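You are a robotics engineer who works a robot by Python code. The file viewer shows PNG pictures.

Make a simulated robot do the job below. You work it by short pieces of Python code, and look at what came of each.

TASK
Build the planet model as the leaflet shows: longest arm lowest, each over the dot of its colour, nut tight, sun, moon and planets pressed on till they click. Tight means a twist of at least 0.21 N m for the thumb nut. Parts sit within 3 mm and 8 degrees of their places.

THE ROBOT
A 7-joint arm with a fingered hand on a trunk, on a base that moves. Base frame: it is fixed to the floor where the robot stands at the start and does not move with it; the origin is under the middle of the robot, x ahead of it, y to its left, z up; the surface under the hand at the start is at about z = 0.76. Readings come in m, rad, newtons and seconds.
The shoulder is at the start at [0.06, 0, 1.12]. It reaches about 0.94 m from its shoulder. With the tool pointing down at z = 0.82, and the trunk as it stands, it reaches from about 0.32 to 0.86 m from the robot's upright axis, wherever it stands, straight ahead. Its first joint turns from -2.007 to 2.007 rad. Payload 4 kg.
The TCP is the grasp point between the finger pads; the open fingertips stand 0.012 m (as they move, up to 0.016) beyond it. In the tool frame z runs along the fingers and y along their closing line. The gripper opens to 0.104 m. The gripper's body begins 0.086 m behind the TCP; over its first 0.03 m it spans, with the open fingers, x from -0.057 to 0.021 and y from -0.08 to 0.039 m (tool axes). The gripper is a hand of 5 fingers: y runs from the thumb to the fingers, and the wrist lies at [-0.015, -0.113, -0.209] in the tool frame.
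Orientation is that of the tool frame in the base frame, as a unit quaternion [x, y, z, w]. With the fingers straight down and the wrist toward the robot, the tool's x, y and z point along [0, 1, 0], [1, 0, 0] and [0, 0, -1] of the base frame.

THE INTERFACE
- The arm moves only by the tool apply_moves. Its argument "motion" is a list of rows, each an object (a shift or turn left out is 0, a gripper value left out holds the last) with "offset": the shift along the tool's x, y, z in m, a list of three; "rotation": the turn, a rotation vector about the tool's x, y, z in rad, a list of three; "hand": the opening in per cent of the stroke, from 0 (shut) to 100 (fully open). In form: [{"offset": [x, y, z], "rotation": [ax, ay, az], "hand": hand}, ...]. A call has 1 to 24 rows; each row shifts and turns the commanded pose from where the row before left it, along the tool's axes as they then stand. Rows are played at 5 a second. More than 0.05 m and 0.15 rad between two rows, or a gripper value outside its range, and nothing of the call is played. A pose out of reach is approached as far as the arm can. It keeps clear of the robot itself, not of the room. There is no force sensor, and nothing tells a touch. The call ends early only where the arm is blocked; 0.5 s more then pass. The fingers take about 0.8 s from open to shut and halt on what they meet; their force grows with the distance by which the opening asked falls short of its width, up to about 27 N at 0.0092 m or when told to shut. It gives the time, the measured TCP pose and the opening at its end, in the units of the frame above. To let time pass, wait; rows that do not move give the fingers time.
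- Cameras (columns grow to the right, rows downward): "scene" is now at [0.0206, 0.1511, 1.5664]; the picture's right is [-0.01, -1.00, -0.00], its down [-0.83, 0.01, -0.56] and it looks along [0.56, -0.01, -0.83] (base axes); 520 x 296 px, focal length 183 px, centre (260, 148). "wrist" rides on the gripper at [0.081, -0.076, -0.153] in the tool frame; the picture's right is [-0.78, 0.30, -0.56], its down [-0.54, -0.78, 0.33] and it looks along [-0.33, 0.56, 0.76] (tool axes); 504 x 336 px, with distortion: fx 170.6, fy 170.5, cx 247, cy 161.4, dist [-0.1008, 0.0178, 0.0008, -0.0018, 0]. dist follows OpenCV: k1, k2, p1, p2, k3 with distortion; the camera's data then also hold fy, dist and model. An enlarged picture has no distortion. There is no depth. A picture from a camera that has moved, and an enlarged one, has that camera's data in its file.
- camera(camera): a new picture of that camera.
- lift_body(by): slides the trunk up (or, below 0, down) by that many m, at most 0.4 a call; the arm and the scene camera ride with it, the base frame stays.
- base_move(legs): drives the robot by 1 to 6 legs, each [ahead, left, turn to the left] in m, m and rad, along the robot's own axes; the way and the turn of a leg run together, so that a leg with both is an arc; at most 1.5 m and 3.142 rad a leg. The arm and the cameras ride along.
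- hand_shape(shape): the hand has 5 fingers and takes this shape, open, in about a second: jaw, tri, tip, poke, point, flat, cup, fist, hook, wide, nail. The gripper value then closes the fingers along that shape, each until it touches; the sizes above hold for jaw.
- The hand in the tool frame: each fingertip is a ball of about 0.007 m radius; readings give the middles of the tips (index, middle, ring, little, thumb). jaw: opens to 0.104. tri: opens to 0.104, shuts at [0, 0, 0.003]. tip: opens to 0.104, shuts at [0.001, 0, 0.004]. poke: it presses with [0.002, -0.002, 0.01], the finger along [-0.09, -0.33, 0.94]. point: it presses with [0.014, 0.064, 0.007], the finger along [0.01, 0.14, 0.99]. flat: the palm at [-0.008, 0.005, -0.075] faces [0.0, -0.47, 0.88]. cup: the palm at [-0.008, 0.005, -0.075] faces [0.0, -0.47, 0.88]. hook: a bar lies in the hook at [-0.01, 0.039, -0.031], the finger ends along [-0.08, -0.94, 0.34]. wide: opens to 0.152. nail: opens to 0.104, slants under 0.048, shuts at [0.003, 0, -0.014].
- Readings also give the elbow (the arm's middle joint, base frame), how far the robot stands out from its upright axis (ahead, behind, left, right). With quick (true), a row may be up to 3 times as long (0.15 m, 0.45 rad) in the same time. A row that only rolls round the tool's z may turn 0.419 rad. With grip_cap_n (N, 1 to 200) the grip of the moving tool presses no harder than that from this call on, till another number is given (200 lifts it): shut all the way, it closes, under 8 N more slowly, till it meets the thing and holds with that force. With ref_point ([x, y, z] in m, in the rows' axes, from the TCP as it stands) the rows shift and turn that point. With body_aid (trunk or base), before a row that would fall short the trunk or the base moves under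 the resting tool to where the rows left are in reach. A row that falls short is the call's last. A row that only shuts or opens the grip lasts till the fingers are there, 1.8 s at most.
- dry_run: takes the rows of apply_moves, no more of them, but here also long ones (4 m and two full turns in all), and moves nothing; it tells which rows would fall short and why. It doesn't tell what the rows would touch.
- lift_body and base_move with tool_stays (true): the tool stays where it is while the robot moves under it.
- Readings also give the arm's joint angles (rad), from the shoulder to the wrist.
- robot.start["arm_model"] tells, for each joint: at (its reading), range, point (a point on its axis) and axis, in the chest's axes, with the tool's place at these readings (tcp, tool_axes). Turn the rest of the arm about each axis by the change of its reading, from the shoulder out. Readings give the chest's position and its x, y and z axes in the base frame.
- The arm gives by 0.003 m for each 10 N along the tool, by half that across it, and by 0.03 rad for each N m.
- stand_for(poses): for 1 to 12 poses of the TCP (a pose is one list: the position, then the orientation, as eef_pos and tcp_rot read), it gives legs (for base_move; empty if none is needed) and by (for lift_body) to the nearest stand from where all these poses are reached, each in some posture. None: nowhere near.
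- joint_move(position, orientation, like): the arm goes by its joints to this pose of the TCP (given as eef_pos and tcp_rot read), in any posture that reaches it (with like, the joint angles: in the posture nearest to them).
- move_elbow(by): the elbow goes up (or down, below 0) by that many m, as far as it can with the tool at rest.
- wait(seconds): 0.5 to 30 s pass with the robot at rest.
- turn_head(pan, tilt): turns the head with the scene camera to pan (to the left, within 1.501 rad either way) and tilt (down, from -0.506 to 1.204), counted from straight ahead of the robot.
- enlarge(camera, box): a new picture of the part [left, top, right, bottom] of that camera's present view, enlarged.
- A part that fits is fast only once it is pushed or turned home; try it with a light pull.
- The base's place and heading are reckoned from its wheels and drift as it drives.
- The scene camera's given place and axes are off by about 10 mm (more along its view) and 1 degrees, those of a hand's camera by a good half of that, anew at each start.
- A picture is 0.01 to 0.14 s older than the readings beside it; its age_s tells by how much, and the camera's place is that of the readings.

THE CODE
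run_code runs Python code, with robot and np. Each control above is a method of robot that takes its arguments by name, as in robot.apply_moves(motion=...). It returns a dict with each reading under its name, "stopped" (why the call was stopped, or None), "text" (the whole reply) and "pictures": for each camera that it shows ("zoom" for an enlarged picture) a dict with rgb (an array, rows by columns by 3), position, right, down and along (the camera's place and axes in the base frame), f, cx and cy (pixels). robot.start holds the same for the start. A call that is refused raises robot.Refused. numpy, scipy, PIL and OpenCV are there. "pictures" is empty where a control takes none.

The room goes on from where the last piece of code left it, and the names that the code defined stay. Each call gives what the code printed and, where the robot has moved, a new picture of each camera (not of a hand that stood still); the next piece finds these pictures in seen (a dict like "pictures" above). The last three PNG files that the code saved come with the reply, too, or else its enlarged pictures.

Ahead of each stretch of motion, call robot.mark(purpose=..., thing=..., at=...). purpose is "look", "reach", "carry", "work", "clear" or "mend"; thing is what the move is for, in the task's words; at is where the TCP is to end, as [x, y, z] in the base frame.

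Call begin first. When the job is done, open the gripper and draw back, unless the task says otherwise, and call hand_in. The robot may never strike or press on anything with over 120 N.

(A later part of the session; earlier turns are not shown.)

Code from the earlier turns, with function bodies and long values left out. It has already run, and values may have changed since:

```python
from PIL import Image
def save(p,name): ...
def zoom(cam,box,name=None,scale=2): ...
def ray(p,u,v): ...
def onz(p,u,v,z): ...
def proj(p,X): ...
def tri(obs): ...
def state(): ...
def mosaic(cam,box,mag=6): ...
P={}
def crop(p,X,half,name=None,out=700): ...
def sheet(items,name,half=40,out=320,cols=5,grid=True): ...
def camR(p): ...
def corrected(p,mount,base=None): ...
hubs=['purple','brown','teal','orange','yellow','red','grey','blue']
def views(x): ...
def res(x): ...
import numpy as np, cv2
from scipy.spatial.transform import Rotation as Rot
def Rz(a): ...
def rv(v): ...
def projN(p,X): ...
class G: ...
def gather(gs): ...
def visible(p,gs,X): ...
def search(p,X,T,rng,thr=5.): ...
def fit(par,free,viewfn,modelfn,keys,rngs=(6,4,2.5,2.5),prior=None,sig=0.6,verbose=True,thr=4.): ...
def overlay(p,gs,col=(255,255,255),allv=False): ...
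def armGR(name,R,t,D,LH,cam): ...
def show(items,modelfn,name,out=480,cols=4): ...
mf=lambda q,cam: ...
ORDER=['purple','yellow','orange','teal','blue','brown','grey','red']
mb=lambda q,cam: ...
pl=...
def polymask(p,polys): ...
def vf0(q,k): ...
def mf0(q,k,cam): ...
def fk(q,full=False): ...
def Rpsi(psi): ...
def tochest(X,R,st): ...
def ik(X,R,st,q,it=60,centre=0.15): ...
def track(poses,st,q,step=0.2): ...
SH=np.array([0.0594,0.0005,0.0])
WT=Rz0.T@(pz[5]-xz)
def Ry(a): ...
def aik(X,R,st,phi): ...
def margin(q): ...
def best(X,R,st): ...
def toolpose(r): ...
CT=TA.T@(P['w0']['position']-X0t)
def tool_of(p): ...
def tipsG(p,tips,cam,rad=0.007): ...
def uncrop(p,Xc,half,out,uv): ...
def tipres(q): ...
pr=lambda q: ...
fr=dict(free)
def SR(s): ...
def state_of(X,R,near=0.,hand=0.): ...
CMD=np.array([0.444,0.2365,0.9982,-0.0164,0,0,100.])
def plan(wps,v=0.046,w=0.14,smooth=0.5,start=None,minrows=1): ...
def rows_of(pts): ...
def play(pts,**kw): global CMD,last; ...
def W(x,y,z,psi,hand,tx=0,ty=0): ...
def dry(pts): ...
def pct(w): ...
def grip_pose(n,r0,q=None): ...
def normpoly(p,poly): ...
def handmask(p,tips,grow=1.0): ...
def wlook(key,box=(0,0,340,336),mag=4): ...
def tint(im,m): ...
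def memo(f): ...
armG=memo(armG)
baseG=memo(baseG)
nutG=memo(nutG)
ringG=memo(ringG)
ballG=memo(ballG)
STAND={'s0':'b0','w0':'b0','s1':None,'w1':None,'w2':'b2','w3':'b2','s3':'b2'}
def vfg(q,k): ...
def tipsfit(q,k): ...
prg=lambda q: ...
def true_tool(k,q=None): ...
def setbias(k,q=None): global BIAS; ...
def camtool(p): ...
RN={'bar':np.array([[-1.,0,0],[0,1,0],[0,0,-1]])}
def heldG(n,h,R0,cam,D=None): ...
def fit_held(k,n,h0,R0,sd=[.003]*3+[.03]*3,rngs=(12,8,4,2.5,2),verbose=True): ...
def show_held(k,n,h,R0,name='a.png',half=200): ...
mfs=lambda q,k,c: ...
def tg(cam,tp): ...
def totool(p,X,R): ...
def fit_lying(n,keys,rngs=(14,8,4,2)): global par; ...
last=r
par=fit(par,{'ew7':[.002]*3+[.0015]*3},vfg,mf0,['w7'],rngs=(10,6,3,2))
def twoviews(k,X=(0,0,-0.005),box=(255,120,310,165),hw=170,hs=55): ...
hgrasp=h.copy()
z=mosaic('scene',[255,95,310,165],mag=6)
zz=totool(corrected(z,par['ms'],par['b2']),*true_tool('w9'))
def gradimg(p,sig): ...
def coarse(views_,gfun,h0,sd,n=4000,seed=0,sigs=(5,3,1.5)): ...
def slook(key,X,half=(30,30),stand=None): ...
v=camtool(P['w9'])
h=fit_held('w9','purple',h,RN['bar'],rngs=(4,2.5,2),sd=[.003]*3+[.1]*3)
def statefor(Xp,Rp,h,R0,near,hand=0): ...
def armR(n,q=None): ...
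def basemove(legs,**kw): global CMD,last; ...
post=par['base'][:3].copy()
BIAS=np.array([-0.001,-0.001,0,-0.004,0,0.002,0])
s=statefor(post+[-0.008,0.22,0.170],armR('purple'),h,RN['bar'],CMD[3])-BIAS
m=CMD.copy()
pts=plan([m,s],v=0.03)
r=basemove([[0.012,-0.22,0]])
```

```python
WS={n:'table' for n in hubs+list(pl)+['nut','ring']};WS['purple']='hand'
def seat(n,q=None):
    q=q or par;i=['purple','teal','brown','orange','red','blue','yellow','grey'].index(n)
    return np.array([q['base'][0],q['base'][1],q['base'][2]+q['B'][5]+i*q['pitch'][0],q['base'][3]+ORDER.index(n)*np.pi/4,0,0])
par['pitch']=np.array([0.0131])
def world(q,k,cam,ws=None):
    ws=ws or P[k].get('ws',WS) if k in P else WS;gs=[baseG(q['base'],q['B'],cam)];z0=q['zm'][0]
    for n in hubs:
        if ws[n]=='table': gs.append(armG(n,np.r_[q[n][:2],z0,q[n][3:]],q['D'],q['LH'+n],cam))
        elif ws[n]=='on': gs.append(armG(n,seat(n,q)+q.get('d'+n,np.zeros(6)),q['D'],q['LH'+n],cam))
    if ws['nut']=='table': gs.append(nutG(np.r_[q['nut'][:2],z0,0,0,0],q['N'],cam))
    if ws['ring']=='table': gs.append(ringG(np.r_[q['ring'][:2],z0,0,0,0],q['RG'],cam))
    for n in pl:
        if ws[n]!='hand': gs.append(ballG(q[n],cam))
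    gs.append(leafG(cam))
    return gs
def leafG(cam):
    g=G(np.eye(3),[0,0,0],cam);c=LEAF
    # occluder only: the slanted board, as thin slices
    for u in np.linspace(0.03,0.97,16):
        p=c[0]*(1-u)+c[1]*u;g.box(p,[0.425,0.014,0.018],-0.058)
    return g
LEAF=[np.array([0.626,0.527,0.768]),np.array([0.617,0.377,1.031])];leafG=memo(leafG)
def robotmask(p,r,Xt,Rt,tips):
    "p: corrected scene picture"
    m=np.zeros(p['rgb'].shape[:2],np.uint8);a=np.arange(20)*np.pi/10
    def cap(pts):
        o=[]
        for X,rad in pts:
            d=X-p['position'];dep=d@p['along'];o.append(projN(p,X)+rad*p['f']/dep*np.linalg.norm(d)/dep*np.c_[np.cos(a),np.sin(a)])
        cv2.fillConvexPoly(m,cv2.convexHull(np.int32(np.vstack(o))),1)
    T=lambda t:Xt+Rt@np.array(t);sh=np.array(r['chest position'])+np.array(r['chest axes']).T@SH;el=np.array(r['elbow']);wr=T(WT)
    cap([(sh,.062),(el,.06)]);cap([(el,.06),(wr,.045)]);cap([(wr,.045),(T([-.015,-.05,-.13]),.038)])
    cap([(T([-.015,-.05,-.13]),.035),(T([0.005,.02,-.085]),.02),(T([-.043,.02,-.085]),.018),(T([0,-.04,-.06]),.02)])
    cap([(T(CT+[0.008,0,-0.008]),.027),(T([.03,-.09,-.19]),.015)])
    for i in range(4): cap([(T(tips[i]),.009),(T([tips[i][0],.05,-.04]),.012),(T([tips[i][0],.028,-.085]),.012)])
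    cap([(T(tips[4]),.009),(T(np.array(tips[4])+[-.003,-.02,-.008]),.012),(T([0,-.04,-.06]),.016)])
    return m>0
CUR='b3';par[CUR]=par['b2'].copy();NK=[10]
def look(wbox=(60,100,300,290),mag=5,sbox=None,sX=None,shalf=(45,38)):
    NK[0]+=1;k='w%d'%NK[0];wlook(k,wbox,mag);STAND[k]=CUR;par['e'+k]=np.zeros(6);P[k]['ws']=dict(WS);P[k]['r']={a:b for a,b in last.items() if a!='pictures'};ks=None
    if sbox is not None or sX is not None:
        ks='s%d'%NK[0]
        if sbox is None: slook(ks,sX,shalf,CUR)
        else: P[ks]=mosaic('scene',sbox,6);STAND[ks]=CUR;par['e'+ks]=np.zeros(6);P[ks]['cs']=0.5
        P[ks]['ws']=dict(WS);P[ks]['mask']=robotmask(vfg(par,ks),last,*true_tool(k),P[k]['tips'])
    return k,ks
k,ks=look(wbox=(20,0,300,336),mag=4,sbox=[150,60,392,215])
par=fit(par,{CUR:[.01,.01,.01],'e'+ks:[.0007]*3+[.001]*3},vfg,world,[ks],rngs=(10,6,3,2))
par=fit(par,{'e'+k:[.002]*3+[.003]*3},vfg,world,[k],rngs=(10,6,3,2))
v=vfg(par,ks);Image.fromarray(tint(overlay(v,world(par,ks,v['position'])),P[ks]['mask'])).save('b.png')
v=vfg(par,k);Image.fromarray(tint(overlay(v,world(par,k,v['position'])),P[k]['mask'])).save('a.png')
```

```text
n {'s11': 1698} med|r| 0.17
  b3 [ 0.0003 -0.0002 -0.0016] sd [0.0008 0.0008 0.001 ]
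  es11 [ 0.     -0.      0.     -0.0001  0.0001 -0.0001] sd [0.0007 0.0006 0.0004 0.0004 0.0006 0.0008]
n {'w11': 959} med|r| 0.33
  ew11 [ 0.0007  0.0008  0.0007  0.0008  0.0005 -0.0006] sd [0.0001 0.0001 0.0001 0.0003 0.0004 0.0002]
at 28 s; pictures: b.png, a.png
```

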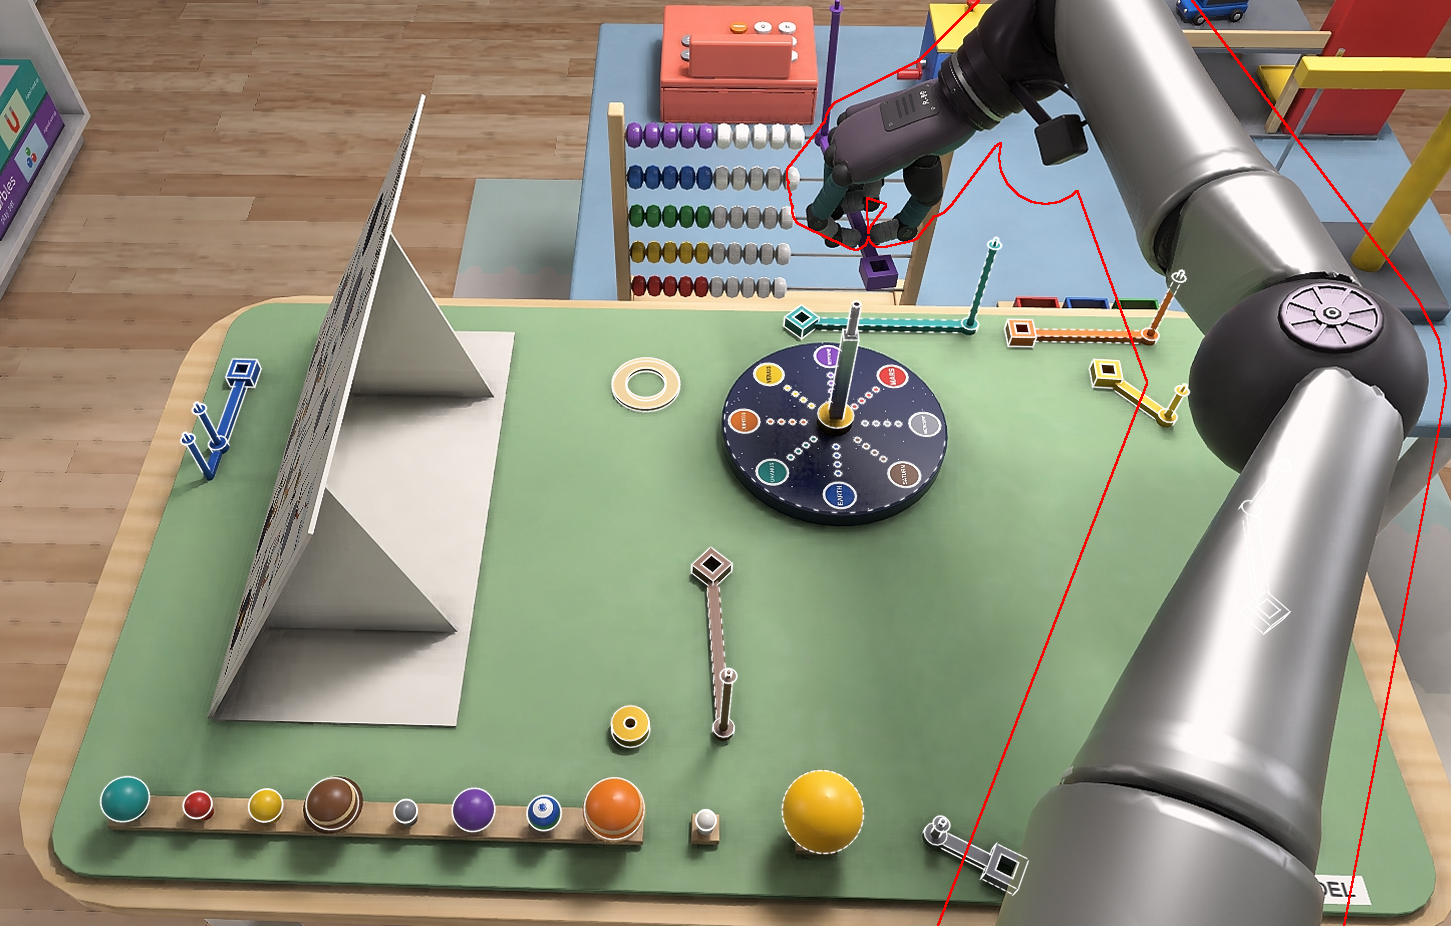

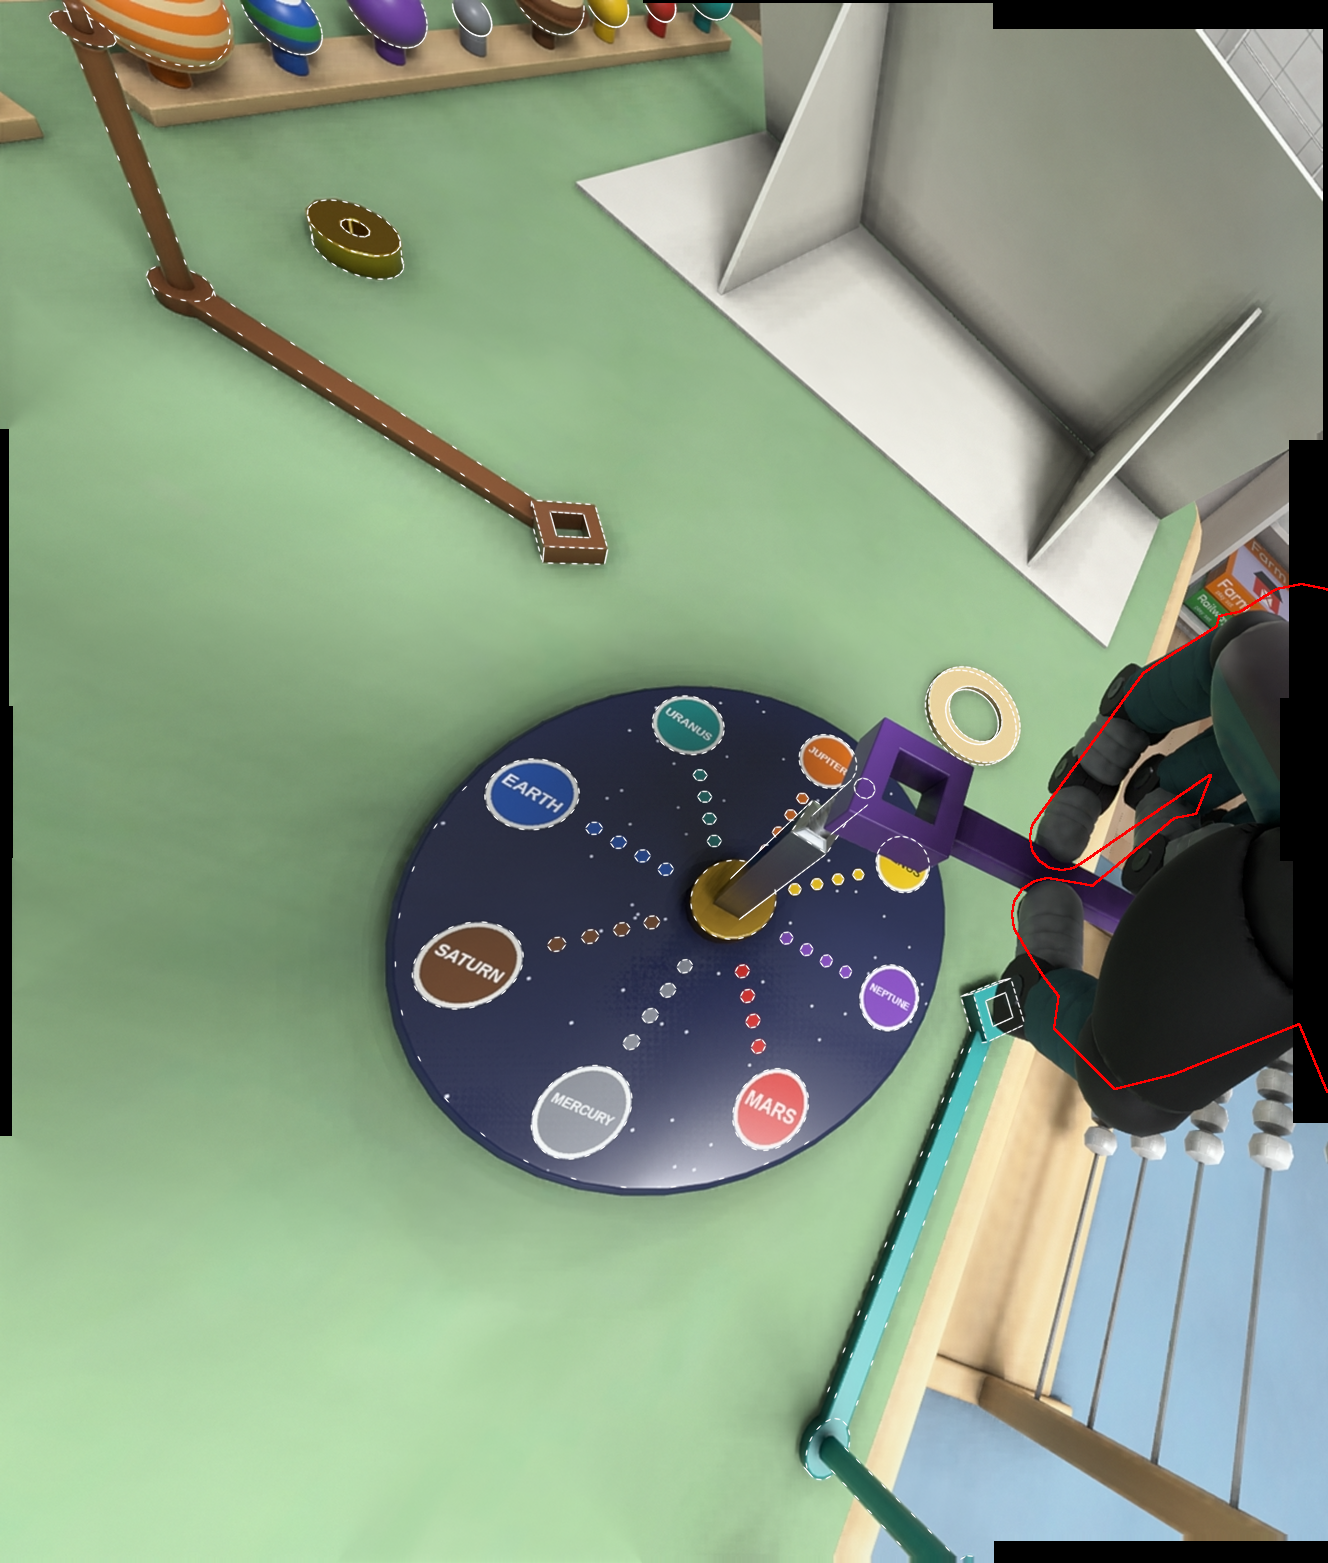

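```python
def addheldmask(k,n,h,R0):
    v=camtool(P[k]);g=heldG(n,h,R0,v['position']);X=g.out()[0];tag=np.array(g.tag);m=np.zeros(P[k]['rgb'].shape[:2],np.uint8)
    for ts in(['hub','hubb'],['bar','barb','boss']):
        cv2.fillConvexPoly(m,cv2.convexHull(np.int32(projN(v,X[np.isin(tag,ts)]))),1)
    P[k]['mask2']=cv2.dilate(m,np.ones((21,21)))>0
def vfg(q,k):
    p=corrected(P[k],(q['ms'] if k[0]=='s' else q['mw'])+q['e'+k],q[STAND[k]] if STAND[k] else None)
    if 'mask2' in p:
        if 'mask12' not in P[k] or P[k].get('_m2') is not P[k]['mask2']: P[k]['mask12']=p['mask']|p['mask2'];P[k]['_m2']=P[k]['mask2']
        p['mask']=P[k]['mask12']
    return p
def scene_held(k,ks,n,h,R0):
    "extra sharp head picture round the held arm, in the tool frame"
    X,R=true_tool(k);Rp=R@rv(h[3:6])@R0;Xp=X+R@h[:3];L,Hh=par['LH'+n][:2];L=par['LH'+n][2] if n=='blue' else L
    raw=corrected(robot.camera(camera='scene')['pictures']['scene'],par['ms'],par[CUR])
    uv=projN(raw,np.array([Xp,Xp+Rp@[L,0,0],Xp+Rp@[L,0,Hh+0.01]]));lo=uv.min(0)-12;hi=uv.max(0)+12
    p=mosaic('scene',[*lo,*hi],6);p=corrected(p,par['ms']+(par['e'+ks] if ks else 0),par[CUR]);p['mask']=robotmask(p,last,X,R,P[k]['tips']);p['cs']=0.5
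    return totool(p,X,R)
def measure_held(k,ks,n,h0,R0,sd=[.002,.002,.002,.08,.05,.05],img='a.png'):
    a=camtool(P[k]);b=scene_held(k,ks,n,h0,R0)
    h=coarse([a,b],lambda h,c:heldG(n,h,R0,c),h0,sd,n=3000)
    def vf(q,key):
        if key=='w': return a
        p=dict(b);p['position']=b['position']+q['n'];return p
    q=fit({'h':h,'n':np.zeros(3)},{'h':[.003]*3+[.1]*3,'n':0.0005},vf,lambda q,key,c:[heldG(n,q['h'],R0,c)],['w','s'],rngs=(4,2.5,2),thr=2.5)
    h=q['h'];b=vf(q,'s');qa=crop(a,h[:3]+rv(h[3:6])@R0@[0.015,0,0.005],a['f']*0.27,out=640)
    ib=overlay(b,[heldG(n,h,R0,b['position'])]);ib=cv2.resize(ib,None,fx=640/ib.shape[0],fy=640/ib.shape[0])
    if img: Image.fromarray(np.hstack([overlay(qa,[heldG(n,h,R0,qa['position'])]),ib])).save(img)
    addheldmask(k,n,h,R0);return h
h=measure_held(k,ks,'purple',h,RN['bar'])
for kk in ['s0','w0','s1','w1','w2','w3','s3']: P[kk]['ws']={n:'table' for n in WS}
par['purple_now']=par['purple'].copy();par['purple']=np.array([0.5448,0.2847,0.7666,-0.0532,0,0])
KEYS=['s0','w0','s1','w1','w2','w3','s3',k,ks]
prg=lambda q: np.r_[tipres(q),q['ms'][:3]/0.01,q['ms'][3:]/0.012,q['mw'][:3]/0.005,q['mw'][3:]/0.008,q['b0']/0.003,q['b2']/0.003,q['b3']/0.003,np.concatenate([q['e'+k]/([.0007]*3+[.001]*3) for k in KEYS])]
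fr.update({'b3':.05,'e'+k:.05,'e'+ks:.05})
par=fit(par,fr,vfg,world,KEYS,rngs=(2.5,2),prior=prg,verbose=['ms','mw','b3','zm','base','D','B','N','RG','e'+k])
```

```text
n {'w': 69, 's': 108} med|r| 0.18
  h [ 0.0462 -0.0064 -0.0082  0.0877  0.0774 -0.1058] sd [0.0001 0.0002 0.0004 0.005  0.0027 0.0023]
  n [0.0001 0.     0.0002] sd [0.0004 0.0003 0.0004]
n {'s0': 2213, 'w0': 1364, 's1': 1515, 'w1': 1050, 'w2': 567, 'w3': 273, 's3': 1236, 'w11': 920, 's11': 1700} med|r| 0.19
  D [0.024  0.0127 0.0127 0.0095 0.0076 0.008  0.0079 0.0032 0.0057 0.0018
 0.0074 0.    ] sd [0.0001 0.0001 0.0001 0.0001 0.0001 0.0001 0.0002 0.     0.     0.0001
 0.0004]
  B [0.1001 0.019  0.0821 0.0141 0.016  0.0115 0.012  0.1126 0.0039 0.1471
 0.028  0.0101 0.0025] sd [0.0005 0.003  0.0002 0.     0.0002 0.0004 0.0001 0.0006 0.0001 0.0014
 0.0001 0.0001 0.    ]
  N [0.0147 0.0121 0.0044] sd [0.0001 0.0002 0.0001]
  RG [0.0322 0.0044 0.0187] sd [0.0001 0.0001 0.0001]
  zm [0.7661] sd [0.001]
  base [ 0.6847  0.0237  0.7843 -0.0593  0.      0.    ] sd [0.0012 0.001  0.0009 0.0024]
  ms [ 0.0013  0.0138  0.0059  0.0083 -0.0044  0.0043] sd [0.0013 0.0008 0.0016 0.0006 0.0014 0.002 ]
  mw [ 0.0066 -0.0003  0.0048 -0.0045 -0.0056  0.0071] sd [0.0003 0.0004 0.0007 0.0014 0.0009 0.0018]
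  b3 [ 0.0006  0.0001 -0.0009] sd [0.0011 0.0011 0.0009]
  ew11 [ 0.0001  0.0003  0.0003  0.0001  0.0002 -0.0002] sd [0.0005 0.0006 0.0005 0.0007 0.0007 0.0007]
at 28 s; pictures: a.png
```

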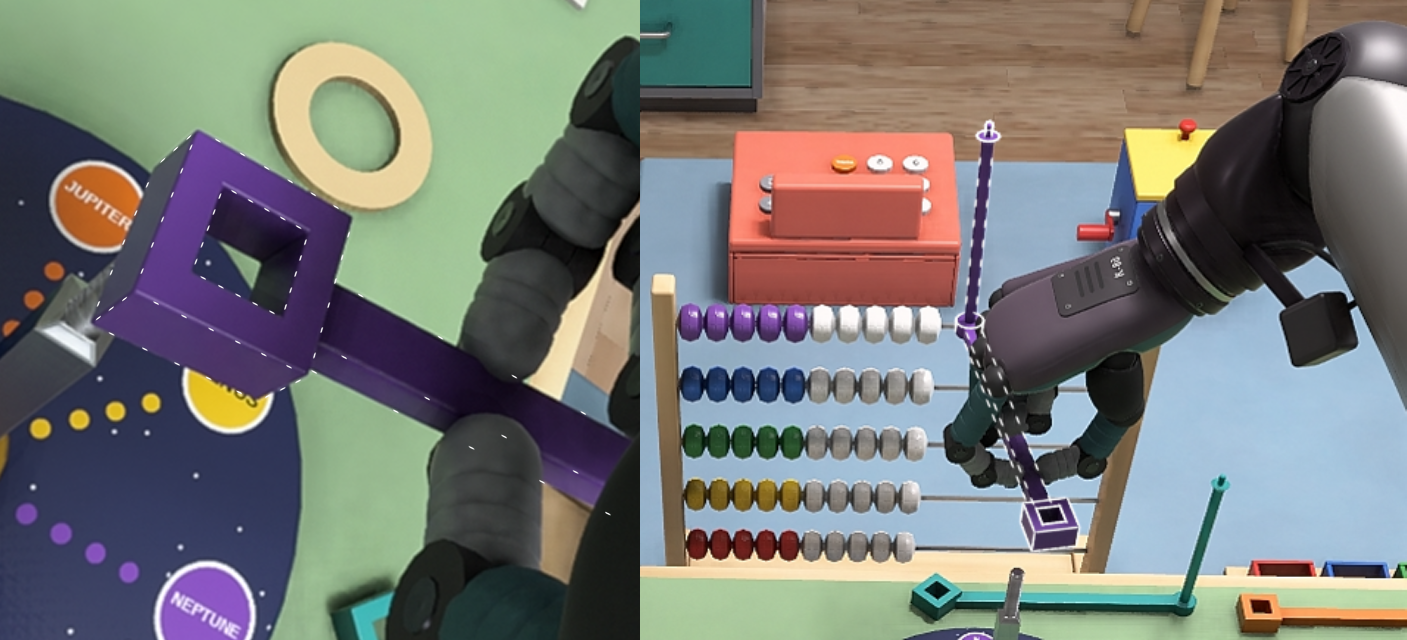

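```python
par['purple']=par['purple_now'];ZM=float(par['zm'][0])
s=setbias(k)
# re-anchor the book-kept command after the drive
CMD[:6]+=BIAS[:6]-np.array([0,-0.001,-0.0005,-0.003,0.002,0.002]);P[k]['cmd']=CMD.copy();setbias(k)
def partpose(k,h,R0):
    X,R=true_tool(k);return X+R@h[:3],R@rv(h[3:6])@R0
def hubreport(k,n,h,R0):
    X,R=partpose(k,h,R0);e=Rot.from_matrix(armR(n).T@R).as_rotvec();d=armR(n).T@(X-par['base'][:3])
    print('hub in arm axes: off mm',np.round(d[:2]*1e3,2),'over disk %.1f'%(d[2]*1e3),'(seat %.1f)'%((seat(n)[2]-par['base'][2])*1e3),'roll,pitch(+=far end down),yaw mrad',np.round(e*1e3));return d,e
hubreport(k,'purple',h,RN['bar'])
def hubstate(n,h,R0,z,pitch=0.,hand=0):
    return statefor(par['base'][:3]+[0,0,z],armR(n)@rv([0,pitch,0]),h,R0,CMD[3],hand)-BIAS
s=hubstate('purple',h,RN['bar'],0.1471+0.005,-0.015);print(s,CMD)
pts=plan([s],v=0.012,w=0.06);dry(pts)
r=play(pts);print(r['fingertips'])
def check(n,h,R0,img='a.png',wbox=(70,110,300,290),sd=[.0015,.002,.0015,.03,.04,.05]):
    k,ks=look(wbox=wbox,mag=4,sX=par['base'][:3]+[0,0,0.03],shalf=(40,25));global par_
    addheldmask(k,n,h,R0)
    q=fit(par,{'e'+k:[.002]*3+[.003]*3},vfg,world,[k],rngs=(8,5,3,2),verbose=False);par.update(q)
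    q=fit(par,{'e'+ks:[.001]*3+[.001]*3},vfg,world,[ks],rngs=(4,2),verbose=False);par.update(q)
    print('e',np.round(par['e'+k]*1e3,1),np.round(par['e'+ks]*1e3,1))
    h=measure_held(k,ks,n,h,R0,sd=sd,img=img);setbias(k);hubreport(k,n,h,R0);return k,h
k,h=check('purple',h,RN['bar'])
```

```text
BIAS mm [ -1.8 -10.7  -0. ] mrad [-7.9  6.1 -0.1]
BIAS mm [ 0.  -1.  -0.5] mrad [-3.  2.  2.]
hub in arm axes: off mm [  3.4  -12.83] over disk 170.8 (seat 11.5) roll,pitch(+=far end down),yaw mrad [-20.  43. 171.]
[ 0.7319  0.0239  0.9333  1.4092  0.0756 -0.1037  0.    ] [ 0.7337  0.0188  0.9492  1.5782  0.0685 -0.0321  0.    ]
dry: every row is in reach
fingertips at the last pose, as now bent (base frame): [[0.725, 0.033, 0.946], [0.734, 0.018, 0.99], [0.748, 0.012, 0.999], [0.759, 0.009, 1.004], [0.726, 0.012, 0.946]]
t 29.5 rows 5 meas-cmd mm [-0.   2.7 -1.2] mrad [5. 1. 5.] w 0.0044 q [0.644, 1.47, 1.388, 0.85, -0.667, 1.23, -1.417] ["joints allow a turn about the tool's z of: [3.665, -0.524]"] 
[[0.0061, 0.0068, -0.0141], [-0.0094, -0.0016, -0.0576], [-0.0244, -0.005, -0.0661], [-0.0365, -0.0059, -0.0699], [0.0021, -0.0132, -0.0148]]
e [-0.1  0.8  0.5 -2.5 -0.9  0.5] [-0.   0.2 -0.1 -0.2  0.2  0.4]
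n {'w': 66, 's': 106} med|r| 0.21
  h [ 0.0466 -0.0062 -0.0112  0.0803  0.1422 -0.1019] sd [0.0001 0.0002 0.0004 0.0059 0.003  0.0026]
  n [-0.      0.0001  0.0001] sd [0.0004 0.0003 0.0004]
BIAS mm [-1.1  1.3 -0.6] mrad [2.2 0.9 2.9]
hub in arm axes: off mm [-1.95  1.95] over disk 154.9 (seat 11.5) roll,pitch(+=far end down),yaw mrad [ 9. 50.  4.]
at 29 s; pictures: scene, wrist, a.png
```

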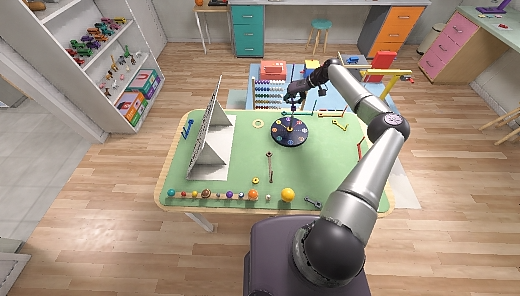

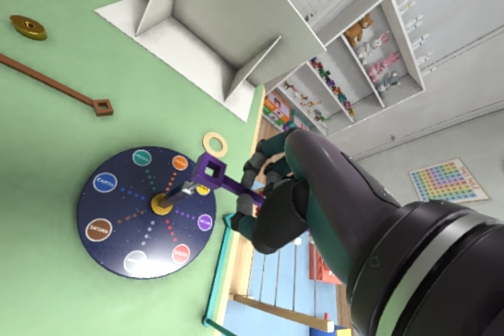

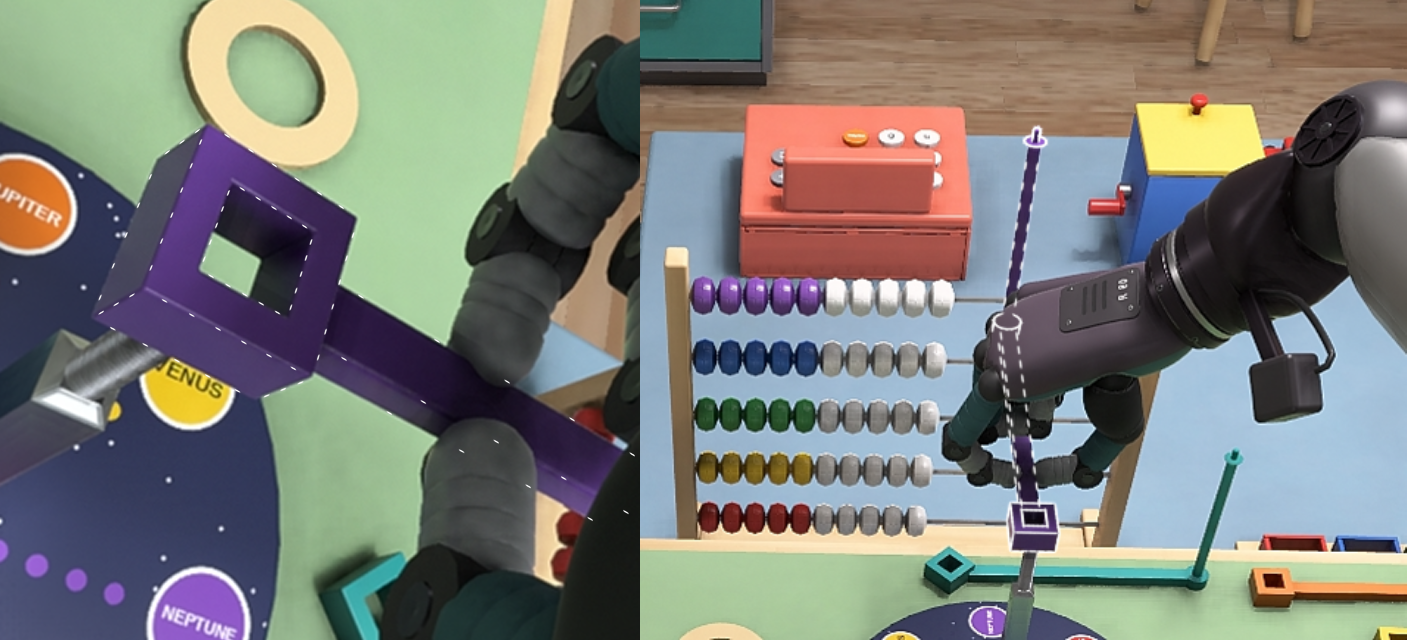

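```python
s=hubstate('purple',h,RN['bar'],0.1471+0.002,-0.02);print(s-CMD)
pts=plan([s],v=0.008,w=0.03)
r=play(pts,grip_cap_n=22);print(r['fingertips'])
k,h=check('purple',h,RN['bar'])
```

```text
[ 0.0022 -0.0023 -0.0025 -0.0013 -0.0135 -0.0692  0.    ]
t 30.5 rows 4 meas-cmd mm [-0.2  2.2 -0.5] mrad [ 0.  3. 11.] w 0.0041 q [0.684, 1.47, 1.389, 0.918, -0.684, 1.15, -1.438] ["joints allow a turn about the tool's z of: [3.84, -0.698]"] 
[[0.0035, 0.0058, -0.0137], [-0.0094, -0.0016, -0.0576], [-0.0244, -0.005, -0.0661], [-0.0365, -0.0059, -0.0699], [0.0043, -0.0129, -0.015]]
e [ 0.3 -0.6 -0.6 -2.  -0.3  1.3] [ 0.   0.2 -0.1 -0.1  0.2  0.4]
n {'w': 73, 's': 97} med|r| 0.30
  h [ 0.047   0.001  -0.0139  0.0834  0.1802  0.0849] sd [0.0001 0.0002 0.0004 0.0058 0.0032 0.002 ]
  n [-0.0001  0.     -0.    ] sd [0.0004 0.0003 0.0004]
BIAS mm [-0.6  0.8 -1.3] mrad [-1.1  4.7  9.1]
hub in arm axes: off mm [0.54 6.67] over disk 152.0 (seat 11.5) roll,pitch(+=far end down),yaw mrad [  17.   33. -187.]
at 31 s; pictures: scene, wrist, a.png
```

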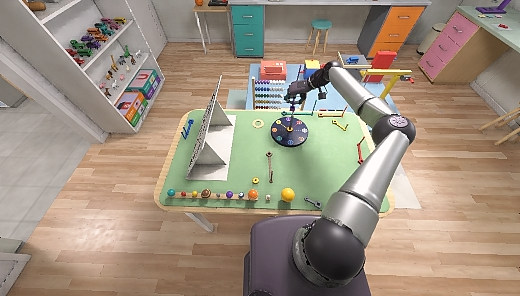

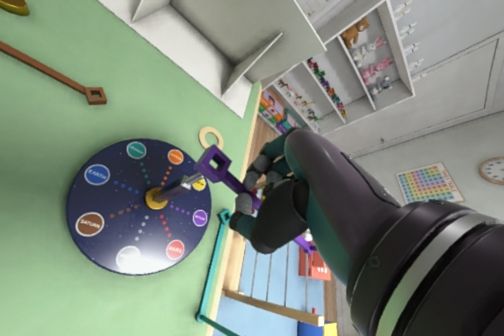

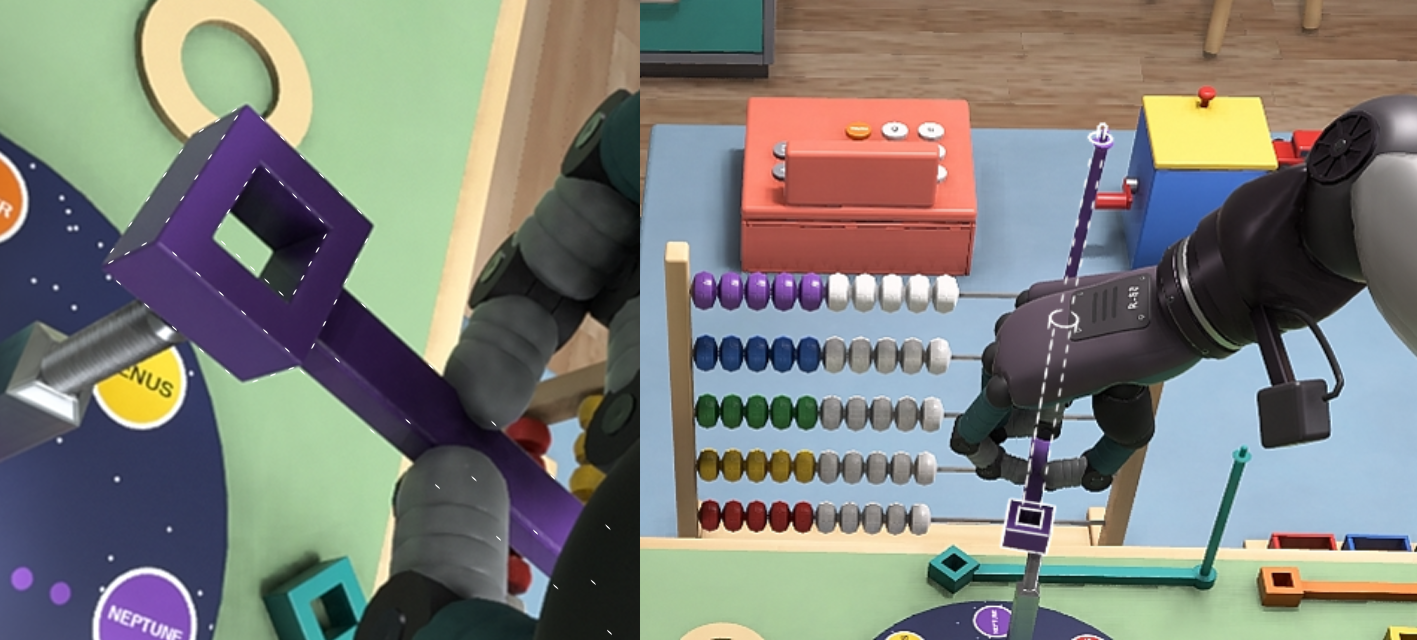

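```python
X,R=partpose(k,h,RN['bar']);d=par['base'][:3]-X
a=CMD.copy();a[:2]+=d[:2];b=a.copy();b[2]-=0.002;c=a.copy();c[2]-=0.024
pts=np.vstack([plan([b],v=0.004)[:-1],plan([c],v=0.009,start=b)]);print(len(pts))
robot.mark(purpose='carry',thing='purple (Neptune) arm',at=list(c[:3]))
r=play(pts);print(r['fingertips'])
k,h=check('purple',h,RN['bar'],sd=[.0015,.003,.003,.03,.06,.08])
```

```text
8
t 32.5 rows 7 meas-cmd mm [-0.4  0.7 -1.3] mrad [ 2. -1.  5.] w 0.004 q [0.691, 1.501, 1.37, 0.918, -0.689, 1.124, -1.471] ["joints allow a turn about the tool's z of: [4.014, -0.698]"] 
[[0.0035, 0.0058, -0.0137], [-0.0094, -0.0016, -0.0576], [-0.0244, -0.005, -0.0661], [-0.0365, -0.0059, -0.0699], [0.0032, -0.0128, -0.0159]]
e [ 0.4  0.4  1.2  0.1 -1.1  1.5] [-0.1  0.2 -0.1 -0.2  0.2  0.3]
n {'w': 69, 's': 101} med|r| 0.29
  h [ 0.0467 -0.0003 -0.0141  0.0985  0.2002  0.0363] sd [0.0001 0.0002 0.0004 0.005  0.0029 0.002 ]
  n [-0.0001  0.     -0.    ] sd [0.0004 0.0003 0.0004]
BIAS mm [-0.2  1.1 -1.8] mrad [-0.4 -0.3  2.9]
hub in arm axes: off mm [ 0.43 -1.11] over disk 127.3 (seat 11.5) roll,pitch(+=far end down),yaw mrad [  -5.   45. -139.]
at 33 s; pictures: scene, wrist, a.png
```

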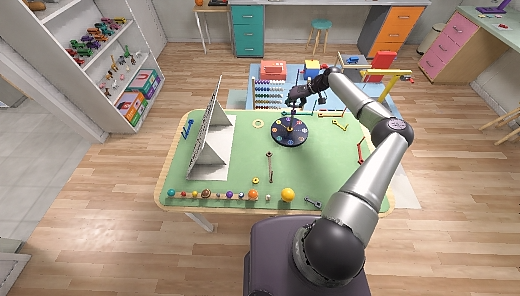

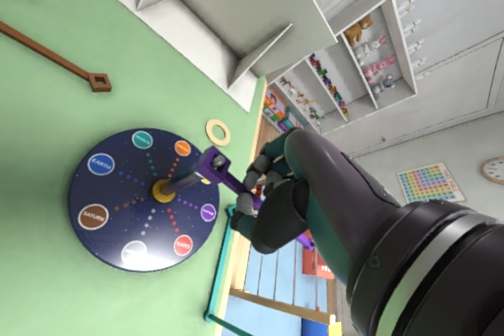

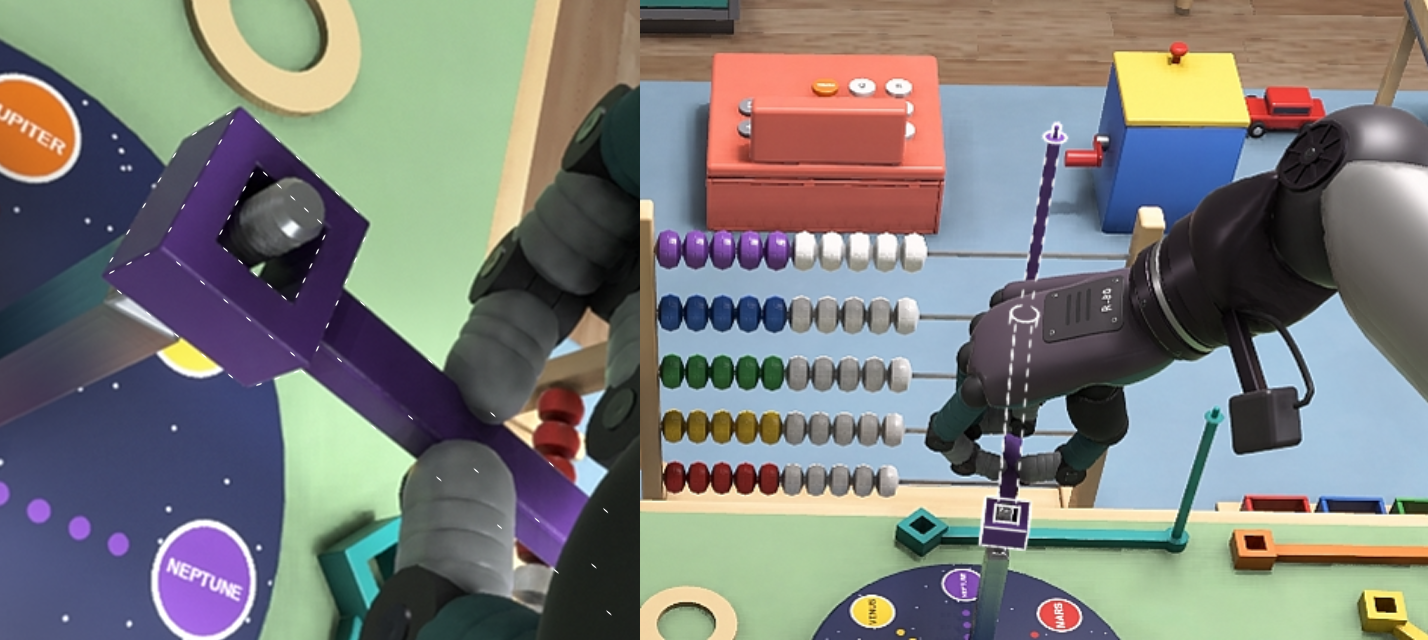

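```python
def planabout(s1,ref,v=0.01,w=0.05,**kw):
    "like plan, but the point ref (tool frame) goes straight"
    a=CMD.copy();b=np.array(s1,float);a2=a.copy();b2=b.copy();a2[:3]+=SR(a)@ref;b2[:3]+=SR(b)@ref
    pts=plan([b2],v=v,w=w,start=a2,**kw)
    for p in pts: p[:3]-=SR(p)@ref
    return pts
s=hubstate('purple',h,RN['bar'],0.1126+0.004,-0.025);print(s-CMD)
r=play(planabout(s,h[:3],v=0.008,w=0.05));print(r['fingertips'])
k,h=check('purple',h,RN['bar'],sd=[.0015,.003,.003,.03,.06,.08])
```

```text
[ 0.0004  0.0079 -0.0073  0.1417  0.0271 -0.059   0.    ]
t 34.1 rows 5 meas-cmd mm [-0.8  3.2 -1.1] mrad [-3. -2.  6.] w 0.004 q [0.674, 1.532, 1.395, 0.892, -0.688, 1.168, -1.63] ["joints allow a turn about the tool's z of: [4.363, -0.873]"] 
[[0.0035, 0.0058, -0.0137], [-0.0094, -0.0016, -0.0576], [-0.0244, -0.005, -0.0661], [-0.0365, -0.0059, -0.0699], [0.0032, -0.0128, -0.0159]]
e [-0.2 -0.5 -0.9 -0.7 -0.   1.1] [-0.1  0.2 -0.1 -0.2  0.3  0.3]
n {'w': 70, 's': 103} med|r| 0.21
  h [ 0.0469 -0.0005 -0.0144  0.1001  0.2002  0.035 ] sd [0.0001 0.0002 0.0004 0.005  0.0032 0.0018]
  n [-0.0001 -0.     -0.0001] sd [0.0003 0.0003 0.0004]
BIAS mm [-0.3  1.1 -1.9] mrad [-4.5  1.9  5.5]
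hub in arm axes: off mm [-0.41  0.02] over disk 116.9 (seat 11.5) roll,pitch(+=far end down),yaw mrad [  1. -22.  -3.]
at 34 s; pictures: scene, wrist, a.png
```

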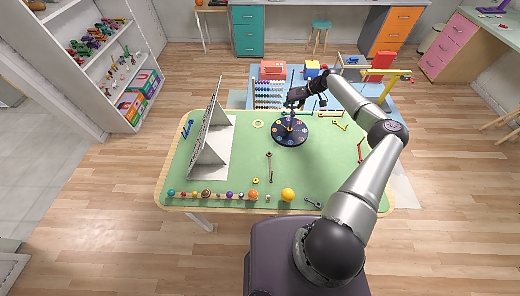

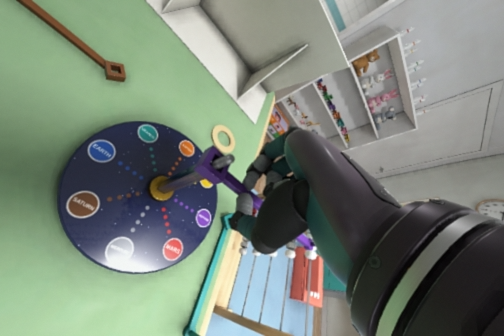

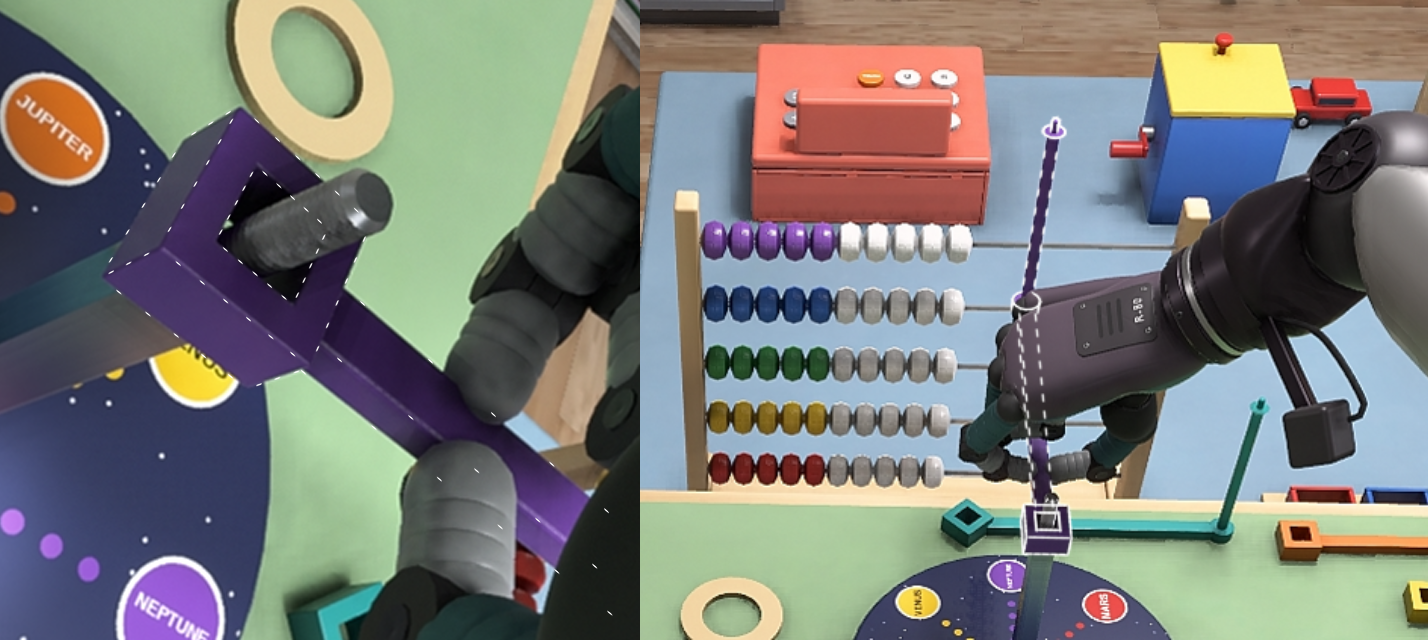

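```python
s=hubstate('purple',h,RN['bar'],0.1126-0.004,-0.015);s2=s.copy();s2[2]-=0.036
pts=np.vstack([plan([s],v=0.004,smooth=0)[:-1],plan([s2],v=0.008,start=s)])
r=play(pts);print(r['fingertips'])
k,h=check('purple',h,RN['bar'],sd=[.0015,.003,.003,.03,.06,.06])
```

```text
t 36.3 rows 9 meas-cmd mm [-0.8  1.7 -0.1] mrad [-5. -1. -1.] w 0.004 q [0.663, 1.618, 1.395, 0.864, -0.733, 1.134, -1.674] ["joints allow a turn about the tool's z of: [4.363, -0.698]"] 
[[0.0035, 0.0058, -0.0137], [-0.0094, -0.0016, -0.0576], [-0.0244, -0.005, -0.0661], [-0.0365, -0.0059, -0.0699], [0.0032, -0.0128, -0.0159]]
e [-0.6  1.   0.2 -2.1  0.5 -0.1] [ 0.1  0.2 -0.1 -0.1  0.1  0.2]
n {'w': 55, 's': 103} med|r| 0.24
  h [ 0.0468 -0.0007 -0.0154  0.1083  0.2101  0.0297] sd [0.0002 0.0003 0.0005 0.0052 0.0038 0.0018]
  n [-0.0003 -0.     -0.0002] sd [0.0004 0.0004 0.0005]
BIAS mm [-0.4  1.1 -1.5] mrad [-6.8  1.7 -2.1]
hub in arm axes: off mm [-0.21 -0.19] over disk 73.6 (seat 11.5) roll,pitch(+=far end down),yaw mrad [ -8. -13.   2.]
at 37 s; pictures: scene, wrist, a.png
```

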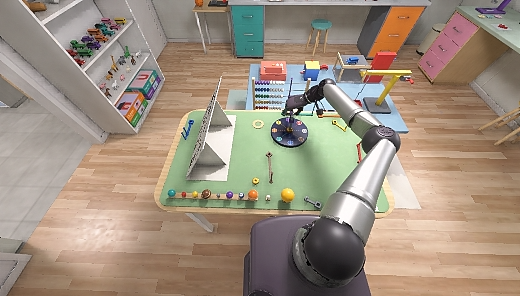

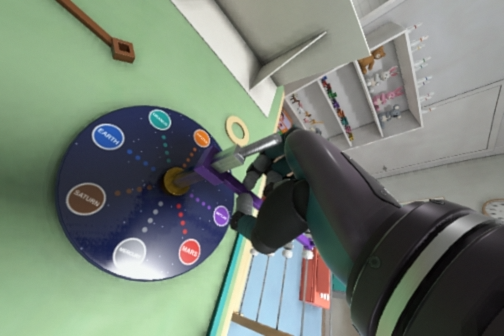

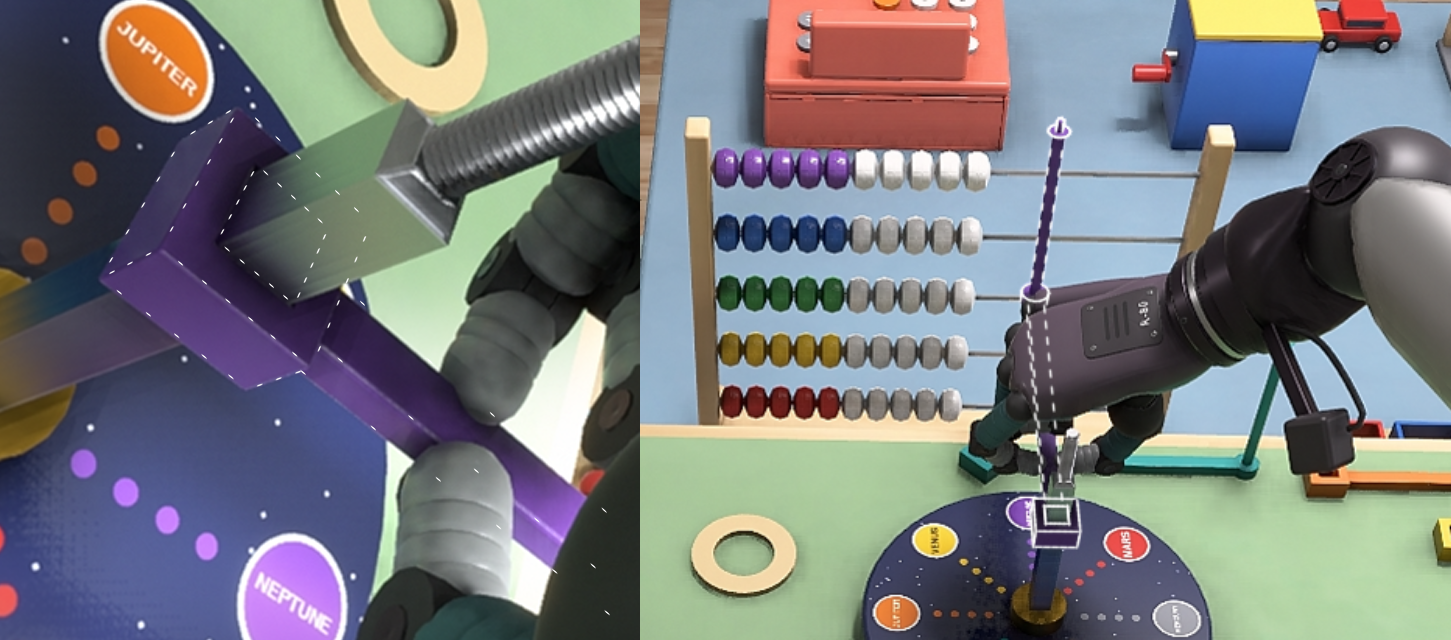

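```python
s=hubstate('purple',h,RN['bar'],0.0115+0.0003,-0.012);print(s-CMD)
s[3:6]=CMD[3:6];X,R=partpose(k,h,RN['bar']);s[:3]=CMD[:3]+(par['base'][:3]+[0,0,0.0113]-X)
robot.mark(purpose='carry',thing='purple (Neptune) arm',at=list(s[:3]))
r=play(plan([s],v=0.009,smooth=0.8));print(r['fingertips'])
k,h=check('purple',h,RN['bar'],sd=[.0015,.002,.002,.02,.04,.03])
```

```text
[ 0.0002  0.0001 -0.0619 -0.0032  0.0077  0.0001  0.    ]
t 39.0 rows 9 meas-cmd mm [-0.5  1.1  1.2] mrad [-7.  2. -3.] w 0.0046 q [0.63, 1.71, 1.361, 0.789, -0.731, 1.096, -1.761] ["joints allow a turn about the tool's z of: [2.094, -0.524]"] 
[[0.0042, 0.0057, -0.0153], [-0.0094, -0.0016, -0.0576], [-0.0244, -0.005, -0.0661], [-0.0365, -0.0059, -0.0699], [0.0026, -0.0119, -0.0154]]
e [-0.6 -0.4  0.9 -2.4 -0.1 -0.2] [-0.   0.3 -0.2 -0.1  0.1  0.4]
n {'w': 65, 's': 99} med|r| 0.33
  h [ 0.046  -0.0001 -0.0193  0.1375  0.2835  0.0313] sd [0.0002 0.0003 0.0005 0.0041 0.0026 0.0014]
  n [-0.0001  0.     -0.    ] sd [0.0003 0.0004 0.0004]
BIAS mm [-0.7  0.7  0.8] mrad [-9.4  2.  -2.9]
hub in arm axes: off mm [-0.35 -0.11] over disk 17.5 (seat 11.5) roll,pitch(+=far end down),yaw mrad [-37.  60.  -2.]
at 39 s; pictures: scene, wrist, a.png
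```

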